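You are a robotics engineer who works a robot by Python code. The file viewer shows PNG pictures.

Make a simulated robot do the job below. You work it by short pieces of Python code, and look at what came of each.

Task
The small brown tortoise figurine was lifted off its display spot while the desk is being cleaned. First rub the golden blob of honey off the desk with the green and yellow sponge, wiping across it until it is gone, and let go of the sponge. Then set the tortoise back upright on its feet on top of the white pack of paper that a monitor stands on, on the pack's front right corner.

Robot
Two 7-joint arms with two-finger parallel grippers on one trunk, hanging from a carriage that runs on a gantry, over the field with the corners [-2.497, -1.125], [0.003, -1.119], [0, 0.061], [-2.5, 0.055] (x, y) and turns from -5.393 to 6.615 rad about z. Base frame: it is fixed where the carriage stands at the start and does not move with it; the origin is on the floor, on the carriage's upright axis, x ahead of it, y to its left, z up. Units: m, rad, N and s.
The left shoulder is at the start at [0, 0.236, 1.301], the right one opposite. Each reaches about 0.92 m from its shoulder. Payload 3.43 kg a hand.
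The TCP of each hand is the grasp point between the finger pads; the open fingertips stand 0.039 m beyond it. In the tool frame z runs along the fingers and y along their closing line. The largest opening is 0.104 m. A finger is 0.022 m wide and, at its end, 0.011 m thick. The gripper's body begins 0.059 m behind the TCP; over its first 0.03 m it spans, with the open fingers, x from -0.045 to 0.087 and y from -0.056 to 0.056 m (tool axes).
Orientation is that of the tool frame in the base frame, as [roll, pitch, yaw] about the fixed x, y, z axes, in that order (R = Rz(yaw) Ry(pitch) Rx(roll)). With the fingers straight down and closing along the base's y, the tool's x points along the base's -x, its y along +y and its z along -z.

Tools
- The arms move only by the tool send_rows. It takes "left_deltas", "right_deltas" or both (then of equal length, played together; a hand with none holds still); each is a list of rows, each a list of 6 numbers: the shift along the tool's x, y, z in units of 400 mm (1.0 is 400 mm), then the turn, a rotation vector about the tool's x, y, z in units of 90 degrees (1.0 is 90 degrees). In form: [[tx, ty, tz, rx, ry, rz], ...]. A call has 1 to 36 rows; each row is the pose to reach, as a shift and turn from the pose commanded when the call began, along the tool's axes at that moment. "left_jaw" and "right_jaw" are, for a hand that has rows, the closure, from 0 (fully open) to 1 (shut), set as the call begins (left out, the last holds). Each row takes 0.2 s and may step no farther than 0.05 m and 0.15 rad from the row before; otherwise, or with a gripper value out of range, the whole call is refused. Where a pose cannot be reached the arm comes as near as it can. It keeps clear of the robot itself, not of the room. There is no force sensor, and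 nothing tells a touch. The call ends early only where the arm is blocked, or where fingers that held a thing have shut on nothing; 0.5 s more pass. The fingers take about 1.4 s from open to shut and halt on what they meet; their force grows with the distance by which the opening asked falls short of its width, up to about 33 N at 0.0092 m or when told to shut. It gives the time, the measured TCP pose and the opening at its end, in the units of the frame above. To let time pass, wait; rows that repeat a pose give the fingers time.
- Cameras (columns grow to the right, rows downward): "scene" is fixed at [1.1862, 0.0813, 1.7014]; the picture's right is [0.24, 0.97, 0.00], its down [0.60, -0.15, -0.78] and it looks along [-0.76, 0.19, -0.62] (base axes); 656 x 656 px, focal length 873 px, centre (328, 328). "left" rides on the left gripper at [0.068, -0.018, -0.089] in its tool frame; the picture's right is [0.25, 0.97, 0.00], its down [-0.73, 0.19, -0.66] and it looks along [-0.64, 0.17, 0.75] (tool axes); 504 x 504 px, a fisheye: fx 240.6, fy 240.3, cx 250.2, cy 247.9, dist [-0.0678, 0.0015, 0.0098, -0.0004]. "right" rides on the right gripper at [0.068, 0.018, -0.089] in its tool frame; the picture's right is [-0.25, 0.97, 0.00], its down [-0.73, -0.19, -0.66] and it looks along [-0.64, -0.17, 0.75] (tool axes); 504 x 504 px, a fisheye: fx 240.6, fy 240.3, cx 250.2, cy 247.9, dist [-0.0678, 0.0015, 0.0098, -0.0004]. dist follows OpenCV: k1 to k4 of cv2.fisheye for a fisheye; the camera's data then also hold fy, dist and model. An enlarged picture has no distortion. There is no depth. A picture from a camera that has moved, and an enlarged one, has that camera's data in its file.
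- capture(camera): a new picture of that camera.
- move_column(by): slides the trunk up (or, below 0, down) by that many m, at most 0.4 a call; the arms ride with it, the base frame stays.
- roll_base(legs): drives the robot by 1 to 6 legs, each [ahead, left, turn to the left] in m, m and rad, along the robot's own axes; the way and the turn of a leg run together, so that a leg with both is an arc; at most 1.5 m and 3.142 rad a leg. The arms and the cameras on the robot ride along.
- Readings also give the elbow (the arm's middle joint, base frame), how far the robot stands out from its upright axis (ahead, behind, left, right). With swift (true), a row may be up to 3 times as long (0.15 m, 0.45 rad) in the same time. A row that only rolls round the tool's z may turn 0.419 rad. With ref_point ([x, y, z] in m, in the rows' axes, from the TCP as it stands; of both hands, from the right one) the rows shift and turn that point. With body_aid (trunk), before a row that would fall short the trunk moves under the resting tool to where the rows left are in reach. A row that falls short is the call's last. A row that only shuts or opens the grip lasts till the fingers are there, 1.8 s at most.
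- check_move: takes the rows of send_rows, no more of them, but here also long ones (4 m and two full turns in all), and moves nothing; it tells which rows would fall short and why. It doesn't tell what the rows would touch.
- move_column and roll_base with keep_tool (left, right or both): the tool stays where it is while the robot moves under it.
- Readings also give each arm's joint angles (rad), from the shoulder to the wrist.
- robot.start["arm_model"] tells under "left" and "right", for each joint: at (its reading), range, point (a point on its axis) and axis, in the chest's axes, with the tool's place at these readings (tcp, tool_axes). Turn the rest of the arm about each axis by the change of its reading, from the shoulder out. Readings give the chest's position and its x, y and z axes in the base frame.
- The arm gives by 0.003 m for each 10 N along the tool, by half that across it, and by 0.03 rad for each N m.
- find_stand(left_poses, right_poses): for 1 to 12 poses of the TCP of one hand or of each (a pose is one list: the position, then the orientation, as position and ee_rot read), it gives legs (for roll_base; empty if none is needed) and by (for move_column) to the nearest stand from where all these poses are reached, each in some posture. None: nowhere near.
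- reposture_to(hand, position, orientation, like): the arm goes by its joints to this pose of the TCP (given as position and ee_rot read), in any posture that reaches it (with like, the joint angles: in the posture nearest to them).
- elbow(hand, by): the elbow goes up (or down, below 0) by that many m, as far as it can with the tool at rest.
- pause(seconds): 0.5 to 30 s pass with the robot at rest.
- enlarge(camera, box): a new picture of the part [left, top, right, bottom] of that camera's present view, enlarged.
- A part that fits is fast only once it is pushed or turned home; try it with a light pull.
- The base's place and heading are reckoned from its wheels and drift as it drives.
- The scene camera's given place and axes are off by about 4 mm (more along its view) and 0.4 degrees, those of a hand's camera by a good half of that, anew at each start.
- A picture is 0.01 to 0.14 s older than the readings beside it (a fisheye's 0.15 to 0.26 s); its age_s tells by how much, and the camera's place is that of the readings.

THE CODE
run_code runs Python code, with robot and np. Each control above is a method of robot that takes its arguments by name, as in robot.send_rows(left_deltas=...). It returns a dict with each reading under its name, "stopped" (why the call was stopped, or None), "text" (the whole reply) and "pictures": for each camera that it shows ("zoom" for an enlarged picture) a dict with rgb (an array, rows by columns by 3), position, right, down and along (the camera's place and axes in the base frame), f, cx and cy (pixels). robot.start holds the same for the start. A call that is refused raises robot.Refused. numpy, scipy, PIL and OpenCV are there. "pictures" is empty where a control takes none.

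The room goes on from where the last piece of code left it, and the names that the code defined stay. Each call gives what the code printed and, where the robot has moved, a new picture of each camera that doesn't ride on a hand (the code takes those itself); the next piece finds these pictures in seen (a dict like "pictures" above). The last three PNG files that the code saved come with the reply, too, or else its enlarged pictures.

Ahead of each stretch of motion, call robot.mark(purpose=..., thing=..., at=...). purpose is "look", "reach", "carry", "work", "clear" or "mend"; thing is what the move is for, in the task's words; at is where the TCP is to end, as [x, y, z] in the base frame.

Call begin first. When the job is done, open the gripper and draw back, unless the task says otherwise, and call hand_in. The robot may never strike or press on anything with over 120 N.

Request:
begin()

```text
The code runs in /workdir/runs/start0.
clock: 0.0
left_position: [0.3587, 0.3963, 1.0417]
left_ee_rot: [-3.141, -0.001, 3.14]
left_gripper_width: 0.1043
left_joint angles: [0.421, -0.737, 1.66, 1.136, 1.847, 2.861, 1.426]
left_elbow: [0.0421, 0.2521, 1.1155]
right_position: [0.4024, 0.0187, 1.071]
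right_ee_rot: [3.141, -0.002, -3.14]
right_gripper_width: 0.1039
right_joint angles: [-0.562, -0.25, 1.578, 0.731, 1.847, 2.861, 2.41]
right_elbow: [0.1039, -0.1703, 1.1406]
trunk travel left (down, up): [-0.314, 0.326]
robot x, y, heading: [-0.0044, -0.0006, 0.001]
stands out: [0.466, 0.188, 0.463, 0.335]
chest position: [0.0007, 0.0004, 1.3015]
chest axes: [[1.0, 0.0, 0.0], [0.0, 1.0, 0.0], [0.0, 0.0, 1.0]]
at 0 s; pictures: scene
```

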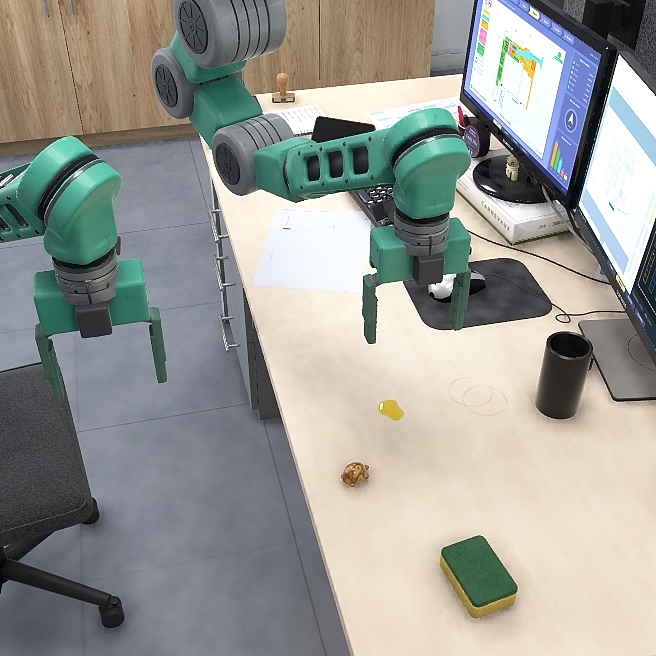

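```python
from PIL import Image
import json
s=robot.start
print({k:v for k,v in s.items() if k not in('pictures','text')})
P={}
for c in ['scene','left','right']:
    r=robot.capture(camera=c); p=r['pictures'][c]; P[c]=p
    print(c,{k:v for k,v in p.items() if k!='rgb'})
    Image.fromarray(p['rgb']).resize((1008,1008),Image.LANCZOS).save(f'{c}0.png')
```

```text
{'stopped': None, 'clock': 0.0, 'left_position': [0.3587, 0.3963, 1.0417], 'left_ee_rot': [-3.141, -0.001, 3.14], 'left_gripper_width': 0.1043, 'left_joint angles': [0.421, -0.737, 1.66, 1.136, 1.847, 2.861, 1.426], 'left_elbow': [0.0421, 0.2521, 1.1155], 'right_position': [0.4024, 0.0187, 1.071], 'right_ee_rot': [3.141, -0.002, -3.14], 'right_gripper_width': 0.1039, 'right_joint angles': [-0.562, -0.25, 1.578, 0.731, 1.847, 2.861, 2.41], 'right_elbow': [0.1039, -0.1703, 1.1406], 'trunk travel left (down, up)': [-0.314, 0.326], 'robot x, y, heading': [-0.0044, -0.0006, 0.001], 'stands out': [0.466, 0.188, 0.463, 0.335], 'chest position': [0.0007, 0.0004, 1.3015], 'chest axes': [[1.0, 0.0, 0.0], [0.0, 1.0, 0.0], [0.0, 0.0, 1.0]], 'arm_model': {'left': {'at': [0.4208, -0.73583, 1.65998, 1.13638, 1.84691, 2.8599, 1.42611], 'range': [[-1.8675, 1.8675], [-1.15192, 2.16421], [-0.45379, 1.65806], [0.03491, 2.56563], [-2.86234, 2.86234], [-2.86234, 2.86234], [-3.00197, 3.00197]], 'point': [[0.0, 0.2359, 0.1028], [0.0, 0.2359, 0.0], [-0.0991, 0.1916, -0.1199], [0.0394, 0.2535, -0.1873], [0.1526, 0.3042, -0.1637], [0.3588, 0.3965, -0.0432], [0.3588, 0.3965, -0.1132]], 'axis': [[0.0, 0.0, 1.0], [0.4085, -0.9127, 0.0], [0.4085, -0.9127, 0.0], [0.4085, -0.9127, 0.0], [-0.8054, -0.3605, -0.4705], [-0.8571, -0.1249, 0.4998], [-0.0004, -0.0002, 1.0]], 'slides': [False, False, False, False, False, False, False], 'tcp': [0.3589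, 0.3965, -0.2577], 'tool_axes': [[-1.0, 0.0, -0.0004], [0.0, 1.0, 0.0002], [0.0004, 0.0002, -1.0]]}, 'right': {'at': [-0.56269, -0.24941, 1.57813, 0.73199, 1.84726, 2.86007, 2.40995], 'range': [[-1.8675, 1.8675], [-1.15192, 2.16421], [-0.45379, 1.65806], [0.03491, 2.56563], [-2.86234, 2.86234], [-2.86234, 2.86234], [-3.00197, 3.00197]], 'point': [[0.0, -0.2359, 0.1028], [0.0, -0.2359, 0.0], [-0.0338, -0.2572, -0.1567], [0.1066, -0.1687, -0.159], [0.2115, -0.1025, -0.1354], [0.4026, 0.018, -0.0149], [0.4027, 0.0181, -0.0849]], 'axis': [[0.0, 0.0, -1.0], [0.5335, -0.8458, 0.0], [0.5335, -0.8458, 0.0], [0.5335, -0.8458, 0.0], [0.7463, 0.4707, 0.4705], [0.5788, 0.6444, -0.4998], [0.0002, 0.0004, -1.0]], 'slides': [False, False, False, False, False, False, False], 'tcp': [0.4027, 0.0181, -0.2294], 'tool_axes': [[-1.0, 0.0001, -0.0002], [0.0001, 1.0, 0.0004], [0.0002, 0.0004, -1.0]]}}}
scene {'position': array([1.1862, 0.0813, 1.7014]), 'right': array([0.2376, 0.9714, 0.    ]), 'down': array([ 0.6036, -0.1476, -0.7835]), 'along': array([-0.7611,  0.1861, -0.6214]), 'f': 872.6, 'cx': 328.0, 'cy': 328.0, 'age_s': 0.096}
left {'position': array([0.2905, 0.3773, 1.1311]), 'right': array([-0.2541,  0.9672, -0.0011]), 'down': array([0.7291, 0.1923, 0.6568]), 'along': array([ 0.6354,  0.1662, -0.754 ]), 'f': 240.6, 'cx': 250.2, 'cy': 247.9, 'fy': 240.3, 'dist': array([-0.0678,  0.0015,  0.0098, -0.0004]), 'model': 'fisheye', 'age_s': 0.181}
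right {'position': array([0.3345, 0.0363, 1.1593]), 'right': array([ 2.541e-01,  9.672e-01, -1.000e-04]), 'down': array([ 0.7295, -0.1916,  0.6566]), 'along': array([ 0.635 , -0.167 , -0.7542]), 'f': 240.6, 'cx': 250.2, 'cy': 247.9, 'fy': 240.3, 'dist': array([-0.0678,  0.0015,  0.0098, -0.0004]), 'model': 'fisheye', 'age_s': 0.196}
at 0 s; pictures: scene0.png, left0.png, right0.png
```

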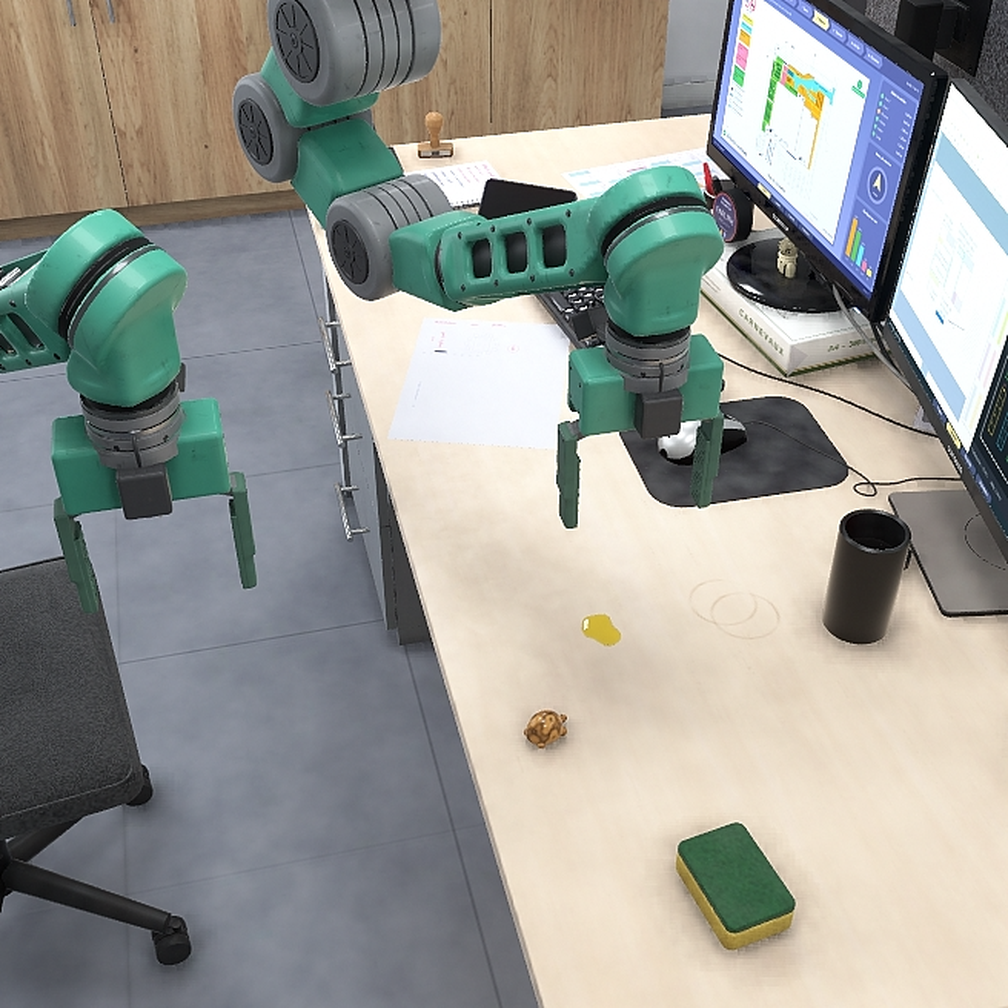

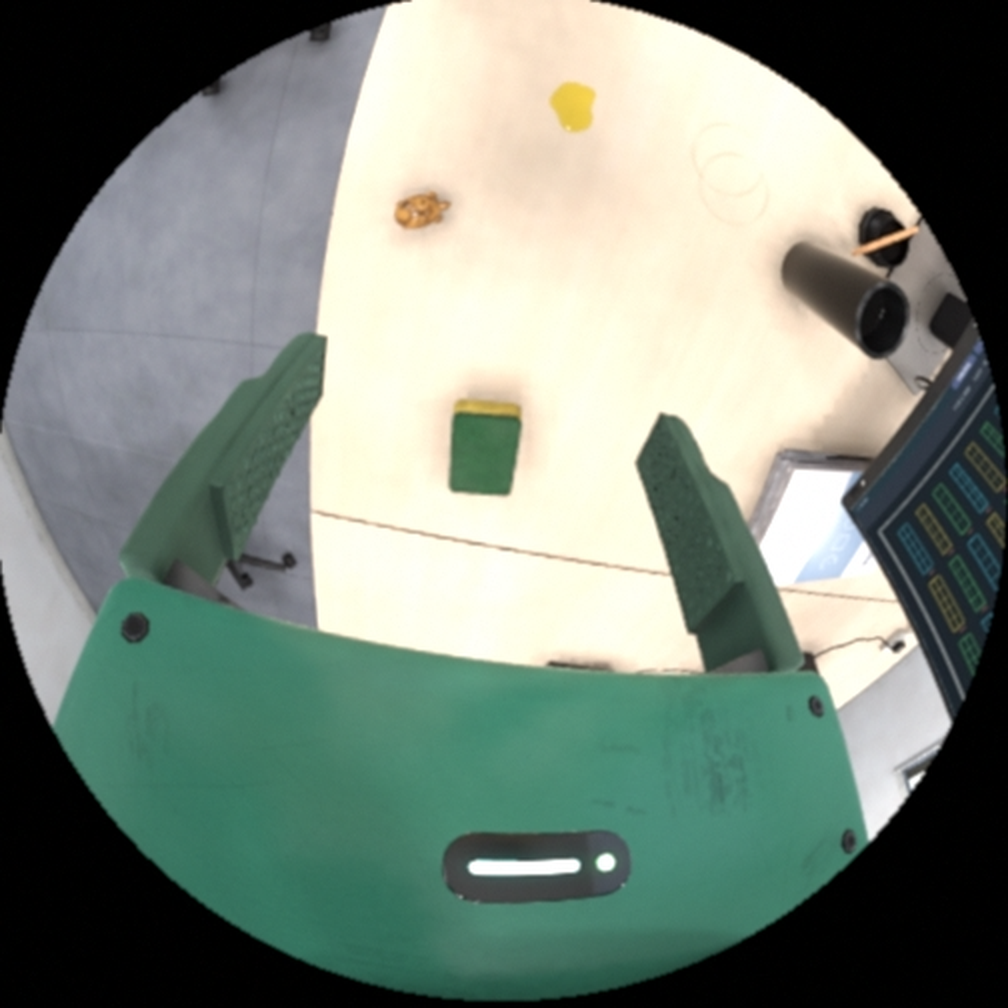

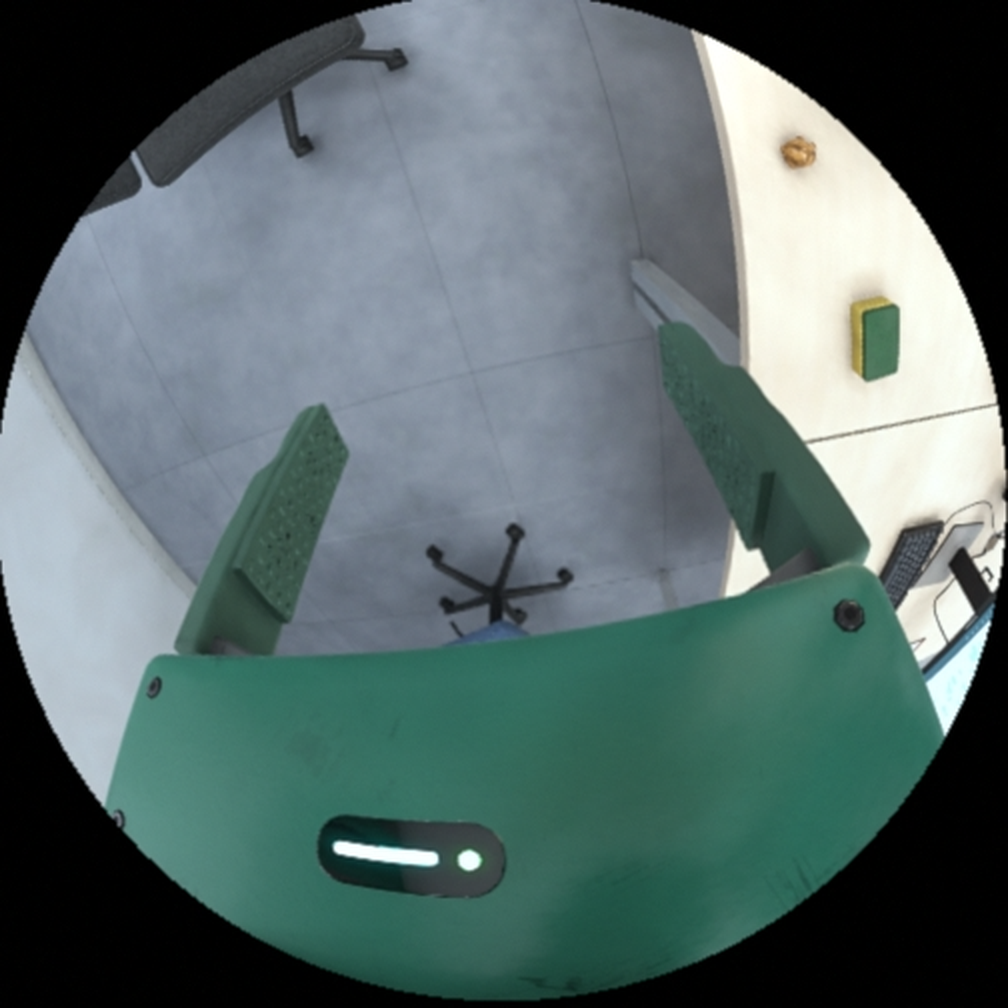

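```python
import cv2
def ray(p,u,v):
    if p.get('model')=='fisheye':
        K=np.array([[p['f'],0,p['cx']],[0,p['fy'],p['cy']],[0,0,1]])
        xd=(u-p['cx'])/p['f']; yd=(v-p['cy'])/p['fy']; td=np.hypot(xd,yd); k=p['dist']
        t=td
        for _ in range(30):
            f=t*(1+k[0]*t**2+k[1]*t**4+k[2]*t**6+k[3]*t**8)-td
            t-=f/(1+3*k[0]*t**2+5*k[1]*t**4+7*k[2]*t**6+9*k[3]*t**8)
        d=np.array([np.sin(t)*xd/max(td,1e-9),np.sin(t)*yd/max(td,1e-9),np.cos(t)])
    else:
        d=np.array([(u-p['cx'])/p['f'],(v-p['cy'])/p.get('fy',p['f']),1])
    w=d[0]*np.array(p['right'])+d[1]*np.array(p['down'])+d[2]*np.array(p['along'])
    return np.array(p['position'],float),w/np.linalg.norm(w)
def proj(p,X):
    d=np.array(X)-p['position']; x,y,z=d@p['right'],d@p['down'],d@p['along']
    if p.get('model')=='fisheye':
        r=np.hypot(x,y); t=np.arctan2(r,z); k=p['dist']; td=t*(1+k[0]*t**2+k[1]*t**4+k[2]*t**6+k[3]*t**8)
        return np.array([p['cx']+p['f']*td*x/r,p['cy']+p['fy']*td*y/r])
    return np.array([p['cx']+p['f']*x/z,p['cy']+p.get('fy',p['f'])*y/z])
def onz(p,u,v,z):
    o,d=ray(p,u,v); return o+d*(z-o[2])/d[2]
def tri(*obs):
    A=np.zeros((3,3));b=np.zeros(3);R=[]
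    for p,u,v in obs:
        o,d=ray(p,u,v);M=np.eye(3)-np.outer(d,d);A+=M;b+=M@o;R.append((o,M))
    X=np.linalg.solve(A,b); return X,[float(np.linalg.norm(M@(X-o))) for o,M in R]
Z={}
def zoom(cam,box,name):
    r=robot.enlarge(camera=cam,box=box); p=r['pictures']['zoom']; Z[name]=p
    Image.fromarray(p['rgb']).save(name+'.png'); print(name,p['rgb'].shape,{k:v for k,v in p.items() if k!='rgb'})
    return p
zoom('scene',[430,120,600,290],'s_pack')
zoom('scene',[320,385,430,495],'s_tort')
zoom('scene',[420,515,540,635],'s_sponge')
```

```text
s_pack (656, 656, 3) {'position': array([1.1862, 0.0813, 1.7014]), 'right': array([0.2376, 0.9714, 0.    ]), 'down': array([ 0.6036, -0.1476, -0.7835]), 'along': array([-0.7611,  0.1861, -0.6214]), 'f': 3367.2, 'cx': -393.6, 'cy': 802.6, 'age_s': 0.096}
s_tort (656, 656, 3) {'position': array([1.1862, 0.0813, 1.7014]), 'right': array([0.2376, 0.9714, 0.    ]), 'down': array([ 0.6036, -0.1476, -0.7835]), 'along': array([-0.7611,  0.1861, -0.6214]), 'f': 5203.9, 'cx': 47.7, 'cy': -339.9, 'age_s': 0.096}
s_sponge (656, 656, 3) {'position': array([1.1862, 0.0813, 1.7014]), 'right': array([0.2376, 0.9714, 0.    ]), 'down': array([ 0.6036, -0.1476, -0.7835]), 'along': array([-0.7611,  0.1861, -0.6214]), 'f': 4770.2, 'cx': -502.9, 'cy': -1022.3, 'age_s': 0.096}
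at 0 s; pictures: s_pack.png, s_tort.png, s_sponge.png
```

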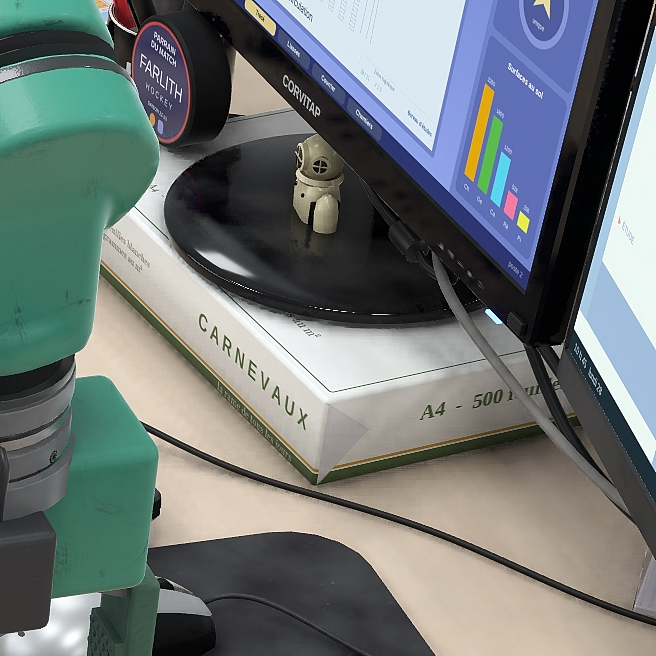

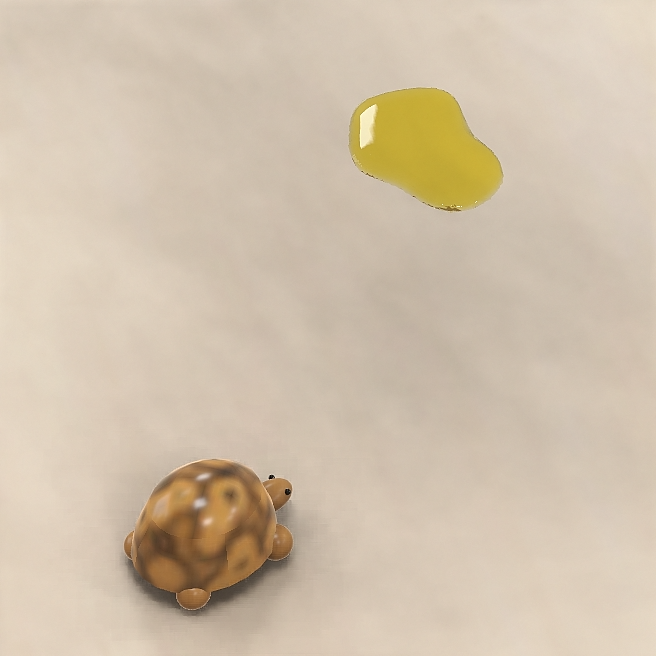

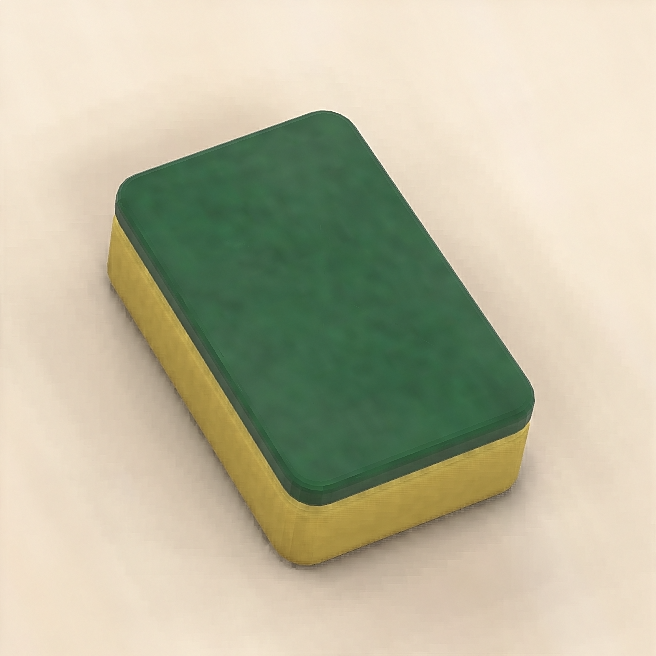

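```python
zoom('left',[200,180,290,270],'l_sponge')
zoom('left',[180,20,320,160],'l_tort')
zoom('right',[395,125,485,215],'r_sponge')
```

```text
l_sponge (504, 504, 3) {'position': array([0.2905, 0.3773, 1.1311]), 'right': array([-0.2541,  0.9672, -0.0011]), 'down': array([0.7291, 0.1923, 0.6568]), 'along': array([ 0.6354,  0.1662, -0.754 ]), 'f': 1283.8, 'cx': 281.8, 'cy': 382.4, 'age_s': 0.181}
l_tort (504, 504, 3) {'position': array([0.2905, 0.3773, 1.1311]), 'right': array([-0.2541,  0.9672, -0.0011]), 'down': array([0.7291, 0.1923, 0.6568]), 'along': array([ 0.6354,  0.1662, -0.754 ]), 'f': 386.1, 'cx': 252.5, 'cy': 653.2, 'age_s': 0.181}
r_sponge (504, 504, 3) {'position': array([0.3345, 0.0363, 1.1593]), 'right': array([ 2.541e-01,  9.672e-01, -1.000e-04]), 'down': array([ 0.7295, -0.1916,  0.6566]), 'along': array([ 0.635 , -0.167 , -0.7542]), 'f': 254.4, 'cx': -41.7, 'cy': 545.4, 'age_s': 0.196}
at 0 s; pictures: l_sponge.png, l_tort.png, r_sponge.png
```

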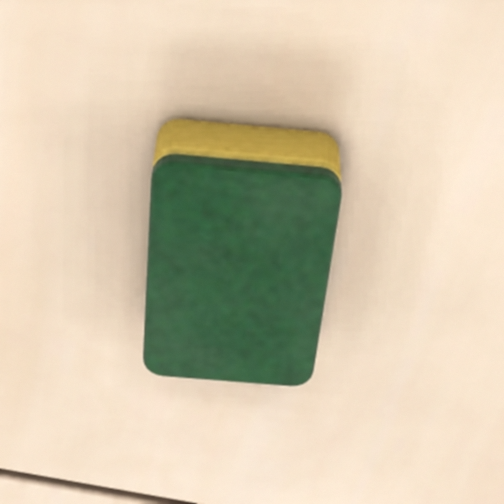

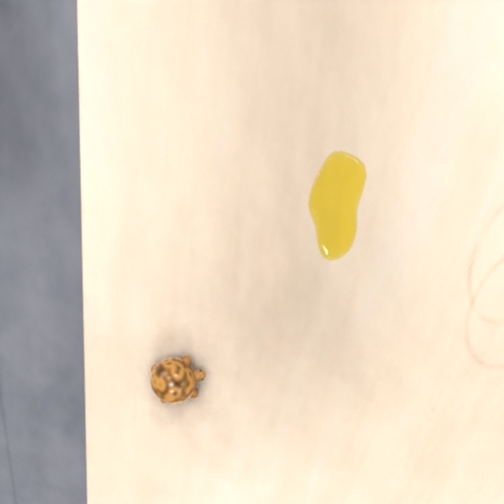

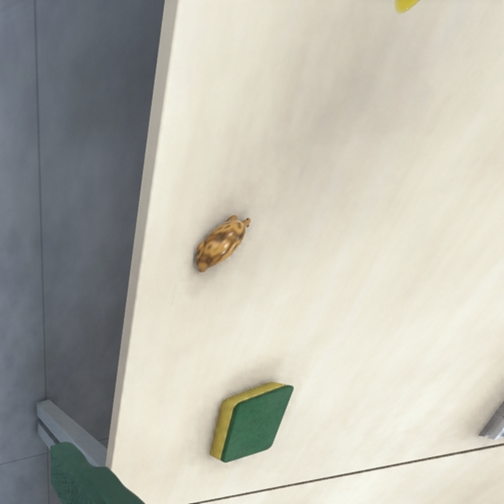

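```python
from scipy import ndimage as ndi
def mask_cent(p,fn):
    rgb=p['rgb'].astype(int); m=fn(rgb[...,0],rgb[...,1],rgb[...,2]); m=ndi.binary_fill_holes(ndi.binary_opening(m,iterations=1))
    l,n=ndi.label(m); i=np.argmax(ndi.sum(m,l,range(1,n+1)))+1; return l==i
yel=lambda r,g,b:(r-b>90)&(g-b>80)&(g>0.8*r)
ms=mask_cent(Z['s_tort'],yel); ml=mask_cent(Z['l_tort'],yel)
def outline(p,m,z):
    c=max(cv2.findContours(m.astype(np.uint8),cv2.RETR_EXTERNAL,cv2.CHAIN_APPROX_NONE)[0],key=len)[:,0]
    return np.array([onz(p,u,v,z)[:2] for u,v in c])
for z in [0.72,0.73,0.74,0.75,0.76]:
    a=outline(Z['s_tort'],ms,z);b=outline(Z['l_tort'],ml,z)
    print(z,a.min(0).round(4),a.max(0).round(4),b.min(0).round(4),b.max(0).round(4))
print('head',tri((Z['s_tort'],280,490),(Z['l_tort'],200,375),(Z['r_sponge'],247,222)))
print('shell',tri((Z['s_tort'],204,525),(Z['l_tort'],173,380),(Z['r_sponge'],220,245)))
# sponge top corners (virtual)
for n,a,b in [('-x-y',(108,186),(153,155)),('-x+y',(338,102),(343,173)),('+x+y',(543,409),(311,387)),('+x-y',(304,498),(142,374))]:
    print(n,tri((Z['s_sponge'],*a),(Z['l_sponge'],*b)))
```

```text
0.72 [0.1921 0.4045] [0.2398 0.4417] [0.1958 0.3994] [0.2442 0.4368]
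0.73 [0.2022 0.4012] [0.2494 0.438 ] [0.1981 0.3989] [0.2454 0.4354]
0.74 [0.2123 0.398 ] [0.2591 0.4343] [0.2004 0.3984] [0.2465 0.4339]
0.75 [0.2225 0.3947] [0.2687 0.4306] [0.2027 0.3978] [0.2476 0.4325]
0.76 [0.2326 0.3914] [0.2784 0.427 ] [0.205  0.3973] [0.2487 0.431 ]
head (array([0.33631244, 0.34678954, 0.73580244]), [0.002945572878026353, 0.0030320580446435573, 0.0034852487106056497])
shell (array([0.34578943, 0.32502995, 0.73790259]), [0.002178760422579758, 0.0022515367337891967, 0.002173875844327435])
-x-y (array([0.52005242, 0.3942134 , 0.75639255]), [0.0018571676949841645, 0.0018571676949841061])
-x+y (array([0.51019768, 0.45756959, 0.75680955]), [0.0016141323809984954, 0.0016141323809986785])
+x+y (array([0.60466997, 0.47162887, 0.75780919]), [0.0005133469378823367, 0.0005133469378822411])
+x-y (array([0.6142623 , 0.40801775, 0.75885222]), [0.0014825070482195621, 0.001482507048219554])
at 0 s; pictures: none, as the robot has not moved
```

```python
D=0.727
p=Z['s_pack']; S=P['scene']
b=onz(p,318,485,D); print('pack corner bottom',b)
for h in [0.045,0.05,0.055,0.06]: print(h,proj(p,b+[0,0,h]))
print('pack bottom front edge',onz(p,100,277,D),'side',onz(p,570,428,D))
zt=D+0.052
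for n,u,v in [('corner',328,394),('front',130,216),('side',522,349),('back-left',290,110),('left',170,149)]: print(n,onz(p,u,v,zt).round(4))
for u,v in [(164,212),(180,257),(230,293),(290,315),(360,327),(430,323),(200,162),(300,134)]: print('disc',onz(p,u,v,zt+0.003).round(4))
print('diver',onz(p,318,228,zt+0.015))
print('sponge bottom',onz(Z['s_sponge'],300,568,D),onz(Z['s_sponge'],108,277,D),onz(Z['s_sponge'],515,485,D))
for n,u,v in [('cup',558,405),('mouse',455,290),('pad',520,260),('pad',550,310),('pad',432,330),('edge',348,655),('edge',205,150),('kbd',375,222),('mon2 base',578,322),('mon2 base',613,400)]: print(n,onz(S,u,v,D).round(3))
zoom('scene',[440,0,656,216],'s_mon')
zoom('scene',[470,180,580,290],'s_pack2')
zoom('scene',[440,200,656,416],'s_mon2')
```

```text
pack corner bottom [-0.18031164  0.80264324  0.727     ]
0.045 [329.17104613 412.19642463]
0.05 [330.4552166  403.95953043]
0.055 [331.74395845 395.69331463]
0.06 [333.03729612 387.39762037]
pack bottom front edge [-0.41565032  0.76761151  0.727     ] side [-0.20044071  0.95770578  0.727     ]
corner [-0.1868  0.8037  0.779 ]
front [-0.3913  0.7716  0.779 ]
side [-0.2046  0.9219  0.779 ]
back-left [-0.4913  0.9104  0.779 ]
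left [-0.4618  0.8229  0.779 ]
disc [-0.386   0.7896  0.782 ]
disc [-0.3356  0.7795  0.782 ]
disc [-0.292   0.7914  0.782 ]
disc [-0.2623  0.8138  0.782 ]
disc [-0.2416  0.8452  0.782 ]
disc [-0.2366  0.8833  0.782 ]
disc [-0.4373  0.8315  0.782 ]
disc [-0.4559  0.9014  0.782 ]
diver [-0.32810229  0.85637115  0.794     ]
sponge bottom [0.61225157 0.41293719 0.727     ] [0.52524905 0.39679805 0.727     ] [0.60347891 0.4701141  0.727     ]
cup [0.276 0.687 0.727]
mouse [-0.063  0.635  0.727]
pad [-0.128  0.797  0.727]
pad [0.038 0.784 0.727]
pad [0.043 0.553 0.727]
edge [0.622 0.244 0.727]
edge [-0.751  0.249  0.727]
kbd [-0.335  0.556  0.727]
mon2 base [0.083 0.817 0.727]
mon2 base [0.286 0.779 0.727]
s_mon (656, 656, 3) {'position': array([1.1862, 0.0813, 1.7014]), 'right': array([0.2376, 0.9714, 0.    ]), 'down': array([ 0.6036, -0.1476, -0.7835]), 'along': array([-0.7611,  0.1861, -0.6214]), 'f': 2650.1, 'cx': -340.1, 'cy': 996.1, 'age_s': 0.096}
s_pack2 (656, 656, 3) {'position': array([1.1862, 0.0813, 1.7014]), 'right': array([0.2376, 0.9714, 0.    ]), 'down': array([ 0.6036, -0.1476, -0.7835]), 'along': array([-0.7611,  0.1861, -0.6214]), 'f': 5203.9, 'cx': -846.8, 'cy': 882.6, 'age_s': 0.096}
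s_mon2 (656, 656, 3) {'position': array([1.1862, 0.0813, 1.7014]), 'right': array([0.2376, 0.9714, 0.    ]), 'down': array([ 0.6036, -0.1476, -0.7835]), 'along': array([-0.7611,  0.1861, -0.6214]), 'f': 2650.1, 'cx': -340.1, 'cy': 388.7, 'age_s': 0.096}
at 0 s; pictures: s_mon.png, s_pack2.png, s_mon2.png
```

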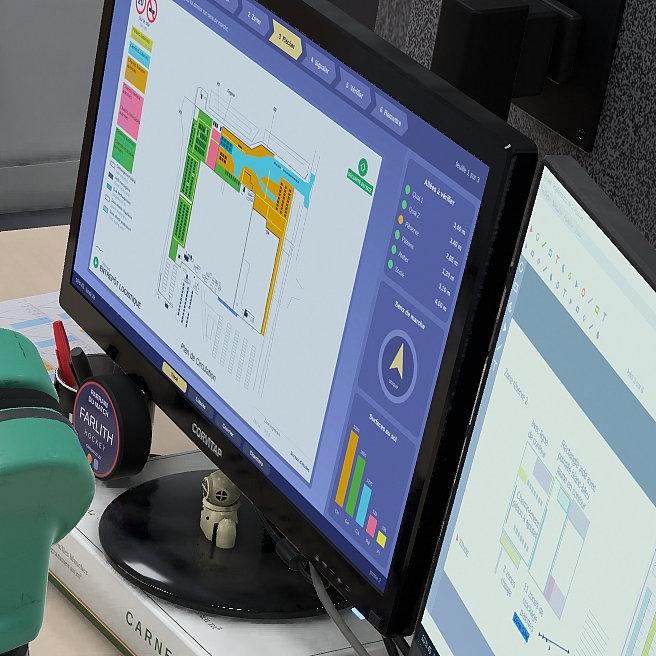

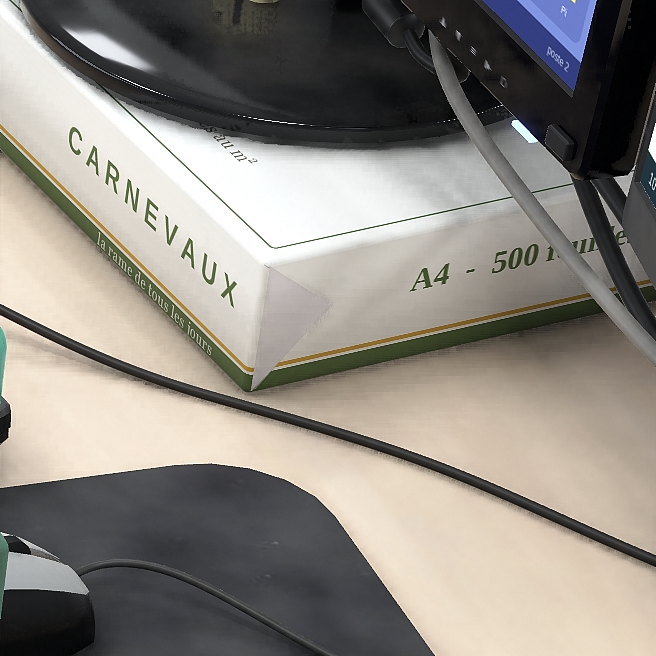

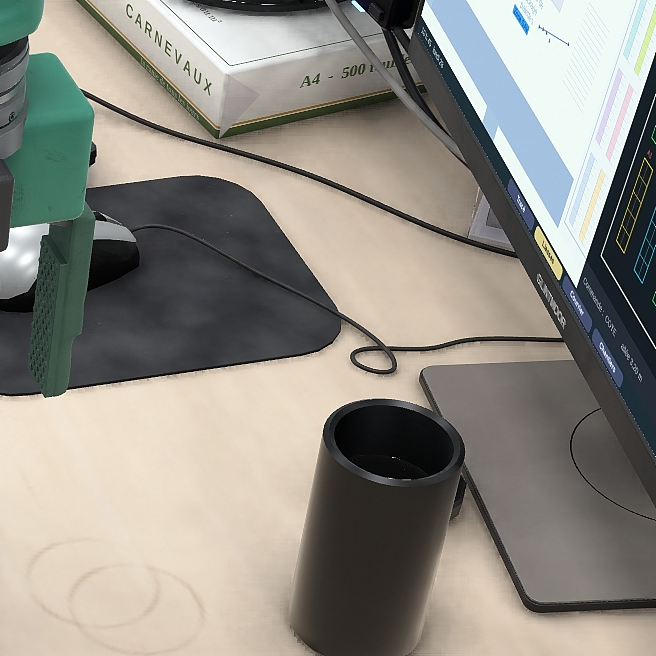

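```python
from scipy.spatial.transform import Rotation as Rot, Slerp
from scipy.optimize import least_squares
p=Z['s_mon']
for zb in [0.84,0.86,0.88,0.90]:
    a=onz(p,60,303,zb); b=onz(p,385,637,zb); e=(b-a)/np.linalg.norm(b-a)
    o,d=ray(p,520,140); t=((b-o)@e)/(d@e); c=o+t*d
    print(zb,a.round(3),b.round(3),'mid',((a+b)/2).round(3),'w',np.linalg.norm(b-a).round(3),'hd',np.degrees(np.arctan2(e[1],e[0])).round(1),'top',c.round(3))
AM=robot.start['arm_model']
def fk(h,q,chest=np.array([0,0,1.3]),hd=0):
    m=AM[h]; R=np.eye(3); t=np.zeros(3); pts=[]
    for i in range(7):
        a=np.array(m['axis'][i]);a=a/np.linalg.norm(a); pt=np.array(m['point'][i])
        pts.append(R@pt+t)
        Ri=Rot.from_rotvec(a*(q[i]-m['at'][i])).as_matrix()
        t=t+R@(pt-Ri@pt); R=R@Ri
    B=Rot.from_euler('z',hd).as_matrix()
    return B@(R@np.array(m['tcp'])+t)+chest, B@R@np.array(m['tool_axes']).T, np.array(pts)@B.T+chest
def ik(h,pos,Rm,q0,chest=np.array([0,0,1.3]),hd=0,w=0.003):
    rg=np.array(AM[h]['range']); q0=np.clip(q0,rg[:,0]+1e-3,rg[:,1]-1e-3)
    def f(q):
        p_,R_,_=fk(h,q,chest,hd); return np.r_[p_-pos,0.3*Rot.from_matrix(R_@Rm.T).as_rotvec(),w*(q-q0)]
    r=least_squares(f,q0,bounds=(rg[:,0],rg[:,1])); return r.x,np.linalg.norm(r.fun[:6])
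R0=np.diag([-1.,1,-1])
def Rz(d): return Rot.from_euler('z',d,degrees=True).as_matrix()
def Ry(d): return Rot.from_euler('y',d,degrees=True).as_matrix()
def Rtool(yaw,tilt=0): return Rz(yaw)@Ry(-tilt)@R0   # tilt>0: fingers point toward heading yaw
print(Rtool(90,30).round(2))
q=np.array(robot.start['left_joint angles'])
seq=[('sponge',[0.562,0.433,0.775],Rtool(8.4),0,0),('honey',[0.222,0.418,0.775],Rtool(8.4),0,0),('honey-',[0.15,0.41,0.775],Rtool(8.4),0,0),('sponge',[0.562,0.433,0.775],Rtool(8.4),0,0),('mid',[0.45,0.35,0.85],Rtool(60,15),0,0),('tort',[0.35,0.31,0.76],Rtool(110,35),0,0),('m',[0.2,0.5,0.9],Rtool(105,35),-0.1,0),('pl',[-0.215,0.81,0.82],Rtool(100,35),-0.4,0)]
for n,ps,Rm,bx,hd in seq:
    ch=np.array([bx,0,1.3]); q,e=ik('left',np.array(ps),Rm,q,ch,hd); print(n,q.round(2),round(e,4),fk('left',q,ch,hd)[2][[2,3,5]].round(2).tolist())
```

```text
0.84 [-0.64   0.849  0.84 ] [-0.114  0.87   0.84 ] mid [-0.377  0.86   0.84 ] w 0.526 hd 2.3 top [-0.115  0.894  1.156]
0.86 [-0.598  0.832  0.86 ] [-0.084  0.852  0.86 ] mid [-0.341  0.842  0.86 ] w 0.514 hd 2.3 top [-0.085  0.875  1.169]
0.88 [-0.555  0.814  0.88 ] [-0.054  0.834  0.88 ] mid [-0.305  0.824  0.88 ] w 0.502 hd 2.3 top [-0.055  0.857  1.181]
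0.9 [-0.513  0.796  0.9  ] [-0.024  0.815  0.9  ] mid [-0.268  0.806  0.9  ] w 0.49 hd 2.3 top [-0.025  0.838  1.194]
[[-0.   -1.    0.  ]
 [-0.87  0.    0.5 ]
 [-0.5   0.   -0.87]]
sponge [0.34 0.51 0.4  0.49 2.63 1.68 2.44] 0.0003 [[0.07, 0.26, 1.16], [0.22, 0.31, 1.09], [0.56, 0.43, 0.99]]
honey [ 0.69 -0.74  0.62  1.72  2.5   1.96  1.96] 0.0001 [[-0.08, 0.17, 1.18], [-0.07, 0.18, 1.02], [0.22, 0.42, 0.99]]
honey- [ 0.86 -0.92  0.59  1.87  2.54  1.87  1.83] 0.0 [[-0.08, 0.14, 1.2], [-0.1, 0.13, 1.04], [0.15, 0.41, 0.99]]
sponge [0.34 0.59 0.15 0.72 2.6  1.75 2.41] 0.0002 [[0.08, 0.27, 1.17], [0.21, 0.31, 1.07], [0.56, 0.43, 0.99]]
mid [ 0.19  0.23 -0.22  1.94  2.09  2.35  3.  ] 0.0421 [[0.04, 0.24, 1.14], [0.07, 0.25, 0.98], [0.43, 0.32, 1.08]]
tort [ 0.13  0.09 -0.23  1.98  1.28  2.86  3.  ] 0.1906 [[0.01, 0.24, 1.14], [0.03, 0.24, 0.97], [0.4, 0.29, 1.04]]
m [ 0.41  0.12 -0.23  2.18  1.26  2.82  3.  ] 0.0639 [[-0.08, 0.24, 1.14], [-0.06, 0.25, 0.97], [0.26, 0.39, 1.12]]
pl [ 1.25  0.38 -0.23  1.62  2.52  1.56  3.  ] 0.0752 [[-0.38, 0.29, 1.15], [-0.36, 0.35, 1.0], [-0.24, 0.71, 1.03]]
at 0 s; pictures: none, as the robot has not moved
```

```python
from scipy.interpolate import CubicSpline, PchipInterpolator
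cmd={'p':np.array(robot.start['left_position']),'R':Rot.from_euler('xyz',robot.start['left_ee_rot']).as_matrix()}
def torows(poses):
    return [list(map(float,np.r_[cmd['R'].T@(np.array(p)-cmd['p'])/0.4, Rot.from_matrix(cmd['R'].T@R).as_rotvec()/(np.pi/2)])) for p,R in poses]
def bez(ctrl,R1=None,step=0.035,astep=0.12,nmin=3,rot=(0,1)):
    """smooth Bezier path from the commanded pose through control points"""
    from math import comb
    C=np.array([cmd['p']]+[np.array(c,float) for c in ctrl]); k=len(C)-1
    if R1 is None: R1=cmd['R']
    u=np.linspace(0,1,400); B=sum(comb(k,i)*(u**i*(1-u)**(k-i))[:,None]*C[i] for i in range(k+1))
    s=np.r_[0,np.cumsum(np.linalg.norm(np.diff(B,axis=0),axis=1))]+u*1e-9; s/=s[-1]
    Rf=R1 if callable(R1) else (lambda a,sl=Slerp([0,1],Rot.from_matrix([cmd['R'],R1])): sl(a).as_matrix())
    for n in range(nmin,37):
        t=np.linspace(0,1,n+1); e=0.5-0.5*np.cos(np.pi*t)
        ps=np.array([np.interp(e,s,B[:,j]) for j in range(3)]).T
        Rs=[Rf(float(np.clip((x-rot[0])/(rot[1]-rot[0]),0,1))) for x in e]
        if np.linalg.norm(np.diff(ps,axis=0),axis=1).max()<=step and max(Rot.from_matrix(a.T@b).magnitude() for a,b in zip(Rs,Rs[1:]))<=astep: break
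    return list(zip(ps[1:],Rs[1:]))
last={}
def show(r):
    last.update(r)
    print('t',r['clock'],'stopped',r['stopped'],'pos',r['left_position'],'cmd',cmd['p'].round(4),'rot',r['left_ee_rot'],'w',r['left_gripper_width'],'q',r['left_joint angles'],'chest',r.get('chest position'))
def go(poses,jaw=None):
    kw={'left_deltas':torows(poses)}
    if jaw is not None: kw['left_jaw']=float(jaw)
    r=robot.send_rows(**kw); cmd['p']=np.array(poses[-1][0],float); cmd['R']=poses[-1][1]
    show(r)
    if r['stopped']: print(r['text'])
    return r
def chk(poses): 
    r=robot.check_move(left_deltas=torows(poses)); print(r['text'][:600]); return r
def cap(cam,name):
    p=robot.capture(camera=cam)['pictures'][cam]; P[name]=p
    Image.fromarray(p['rgb']).resize((p['rgb'].shape[1]*2,)*2,Image.LANCZOS).save(name+'.png'); return p
RS=Rtool(8.4)
path=bez([[0.562,0.433,1.0],[0.562,0.433,0.85]],RS)
chk(path)
robot.mark(purpose='reach',thing='green and yellow sponge',at=[0.562,0.433,0.775])
r=go(path); print(r['text'], list(r['pictures']))
cap('left','l1')
zoom('left',[150,100,350,300],'l1z')
zoom('scene',[360,400,600,640],'s1z')
```

```text
every row is in reach
t 3.3 stopped None pos [0.5621, 0.433, 0.8496] cmd [0.562 0.433 0.85 ] rot [-3.141, 0.004, -2.993] w 0.1043 q [0.339, 0.407, 0.55, 0.653, 2.503, 1.962, 2.309] chest [-0.0011, 0.0002, 1.2988]
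clock: 3.3
left_position: [0.5621, 0.433, 0.8496]
left_ee_rot: [-3.141, 0.004, -2.993]
left_gripper_width: 0.1043
left_joint angles: [0.339, 0.407, 0.55, 0.653, 2.503, 1.962, 2.309]
left_elbow: [0.2047, 0.3067, 1.0886]
right_position: [0.4024, 0.0187, 1.0709]
right_ee_rot: [3.141, -0.002, -3.14]
right_gripper_width: 0.1039
right_joint angles: [-0.562, -0.25, 1.583, 0.728, 1.845, 2.862, 2.409]
right_elbow: [0.1039, -0.1703, 1.1406]
left joints allow a turn about the tool's z of: [5.411, -0.698]
trunk travel left (down, up): [-0.314, 0.326]
robot x, y, heading: [-0.0044, -0.0006, 0.001]
stands out: [0.624, 0.115, 0.501, 0.335]
chest position: [-0.0011, 0.0002, 1.2988]
chest axes: [[1.0, 0.0, 0.0], [0.0, 1.0, 0.0], [0.0, 0.0, 1.0]] []
l1z (504, 504, 3) {'position': array([0.4985, 0.4048, 0.9392]), 'right': array([-0.3922,  0.9199, -0.0028]), 'down': array([0.6918, 0.2969, 0.6583]), 'along': array([ 0.6063,  0.2564, -0.7528]), 'f': 462.6, 'cx': 252.4, 'cy': 383.3, 'age_s': 0.173}
s1z (656, 656, 3) {'position': array([1.1862, 0.0813, 1.7014]), 'right': array([0.2376, 0.9714, 0.    ]), 'down': array([ 0.6036, -0.1476, -0.7835]), 'along': array([-0.7611,  0.1861, -0.6214]), 'f': 2385.1, 'cx': -87.5, 'cy': -196.8, 'age_s': 0.122}
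at 3 s; pictures: scene, l1.png, l1z.png, s1z.png
```

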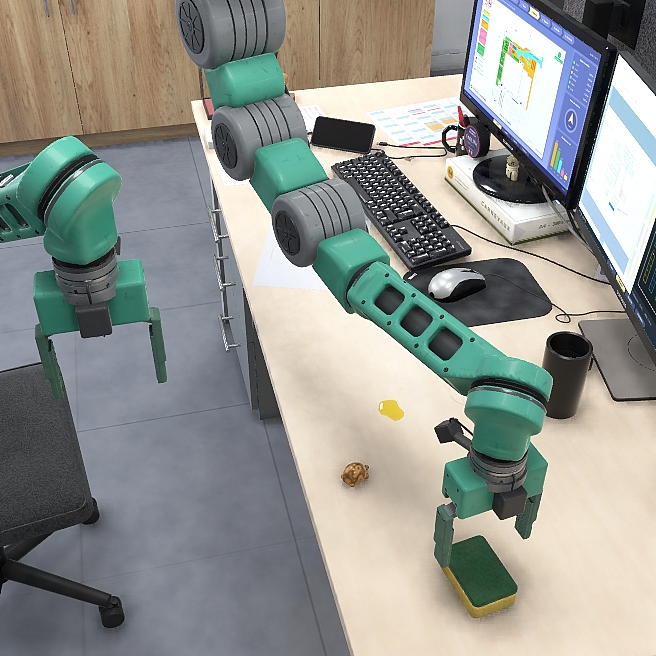

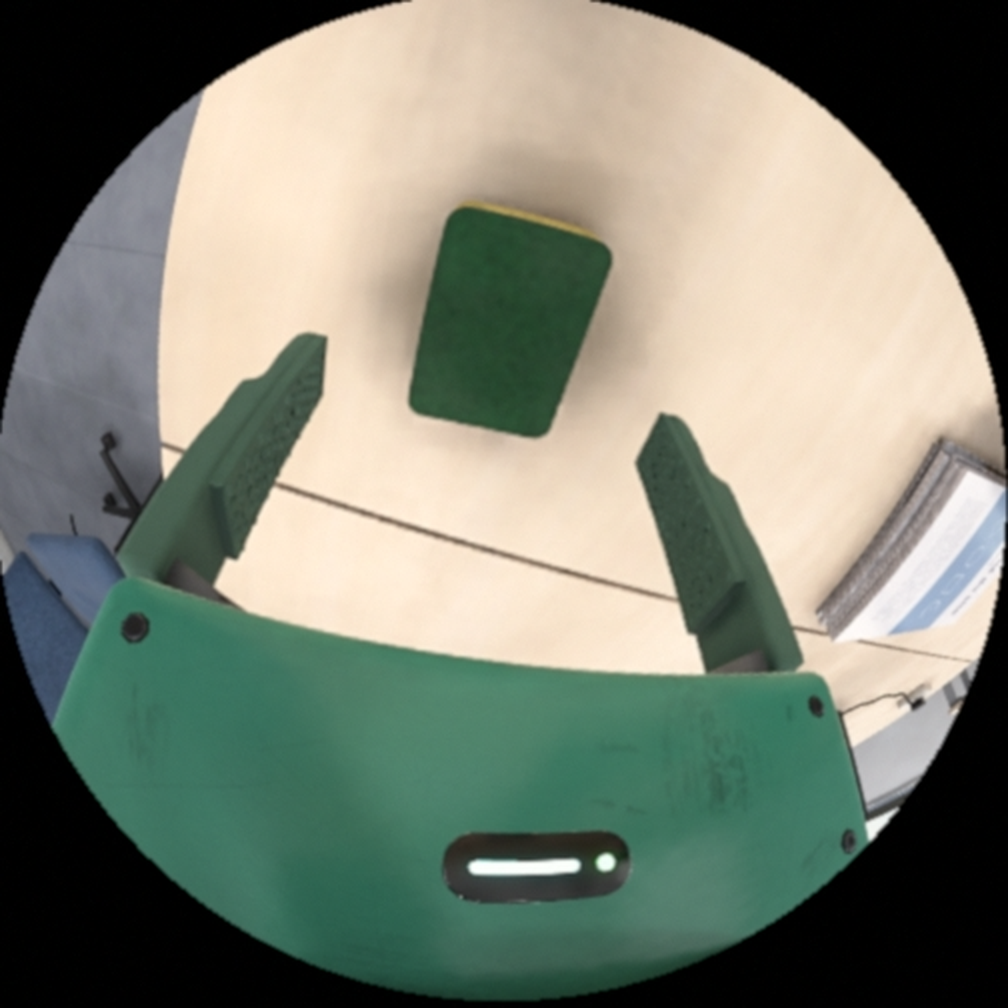

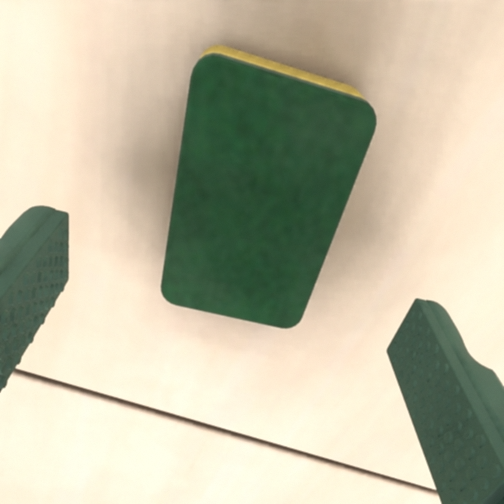

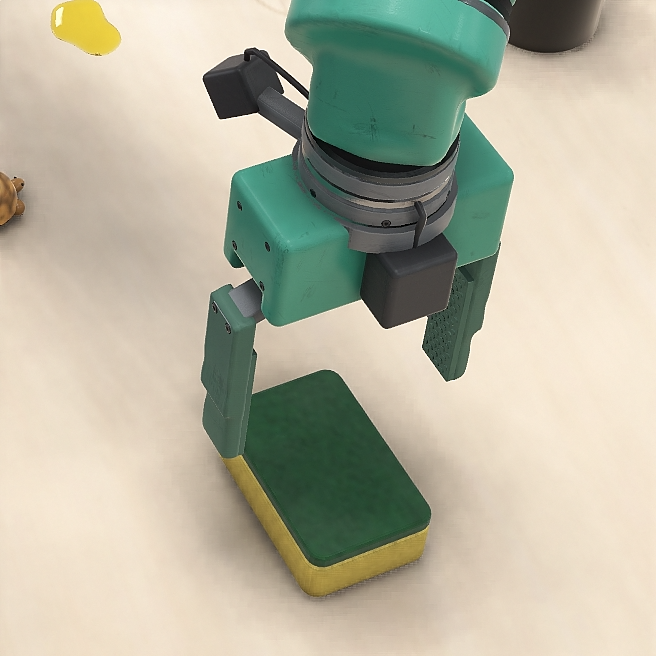

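```python
def meas(r=None):
    r=r or last; return np.array(r['left_position']),Rot.from_euler('xyz',r['left_ee_rot']).as_matrix()
T={}; T['1']=meas(); T['0']=meas(robot.start)
tp,tR=T['1']
for sx,sy,ob in [(1,-1,(68,212)),(-1,-1,(68,281)),(1,1,(416,299)),(-1,1,(387,350))]:
    X=tp+tR@np.array([sx*0.011,sy*0.052,0.039]); print(sx,sy,proj(Z['l1z'],X).round(1),ob,'scene',proj(Z['s1z'],X).round(1))
for n,a,b,c in [('-x-y',(108,186),(153,155),(196,49)),('-x+y',(338,102),(343,173),(383,105)),('+x+y',(543,409),(311,387),(297,331)),('+x-y',(304,498),(142,374),(159,302))]:
    print(n,tri((Z['l1z'],*c),(Z['l_sponge'],*b)),tri((Z['l1z'],*c),(Z['s_sponge'],*a)))
# seam between desks
for z in [0.72,0.725,0.73,0.735]:
    print(z,onz(Z['l1z'],16,370,z).round(4),onz(Z['l1z'],435,490,z).round(4),onz(Z['l_sponge'],0,472,z).round(4),onz(Z['l_sponge'],170,502,z).round(4))
zoom('scene',[425,490,545,610],'s1f')
zoom('scene',[430,110,590,270],'s_pack3')
```

```text
1 -1 [ 84.1 200.9] (68, 212) scene [222.3 407.7]
-1 -1 [ 82.6 271.7] (68, 281) scene [245.5 444.7]
1 1 [426.8 286.2] (416, 299) scene [419.2 338.8]
-1 1 [395.2 341.7] (387, 350) scene [444.6 373.8]
-x-y (array([0.52220363, 0.39333108, 0.75160758]), [0.0007432988939053762, 0.0007432988939055626]) (array([0.52142553, 0.39494033, 0.75841765]), [0.0005410872837123382, 0.0005410872837123397])
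-x+y (array([0.51098432, 0.45750457, 0.7553122 ]), [0.0012412411216798092, 0.0012412411216798534]) (array([0.51106176, 0.45835456, 0.75811617]), [0.000381979371369075, 0.0003819793713690461])
+x+y (array([0.60504399, 0.47195415, 0.75815286]), [0.0010462254664110702, 0.0010462254664112933]) (array([0.60521108, 0.47220269, 0.7589074 ]), [0.00044110208570625564, 0.00044110208570629055])
+x-y (array([0.62336251, 0.40817523, 0.7474135 ]), [0.0007447829585925834, 0.0007447829585926055]) (array([0.61500076, 0.4088716 , 0.76003901]), [0.00026641170665108225, 0.0002664117066512924])
0.72 [0.7224 0.3416 0.72  ] [0.721  0.6553 0.72  ] [0.7214 0.3583 0.72  ] [0.721  0.4366 0.72  ]
0.725 [0.7173 0.343  0.725 ] [0.7159 0.6496 0.725 ] [0.7162 0.3586 0.725 ] [0.7158 0.4359 0.725 ]
0.73 [0.7122 0.3444 0.73  ] [0.7108 0.6439 0.73  ] [0.7109 0.3588 0.73  ] [0.7106 0.4351 0.73  ]
0.735 [0.7071 0.3459 0.735 ] [0.7057 0.6381 0.735 ] [0.7057 0.359  0.735 ] [0.7053 0.4344 0.735 ]
s1f (656, 656, 3) {'position': array([1.1862, 0.0813, 1.7014]), 'right': array([0.2376, 0.9714, 0.    ]), 'down': array([ 0.6036, -0.1476, -0.7835]), 'along': array([-0.7611,  0.1861, -0.6214]), 'f': 4770.2, 'cx': -530.3, 'cy': -885.6, 'age_s': 0.122}
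s_pack3 (656, 656, 3) {'position': array([1.1862, 0.0813, 1.7014]), 'right': array([0.2376, 0.9714, 0.    ]), 'down': array([ 0.6036, -0.1476, -0.7835]), 'along': array([-0.7611,  0.1861, -0.6214]), 'f': 3577.7, 'cx': -418.2, 'cy': 893.8, 'age_s': 0.122}
at 3 s; pictures: s1f.png, s_pack3.png
```

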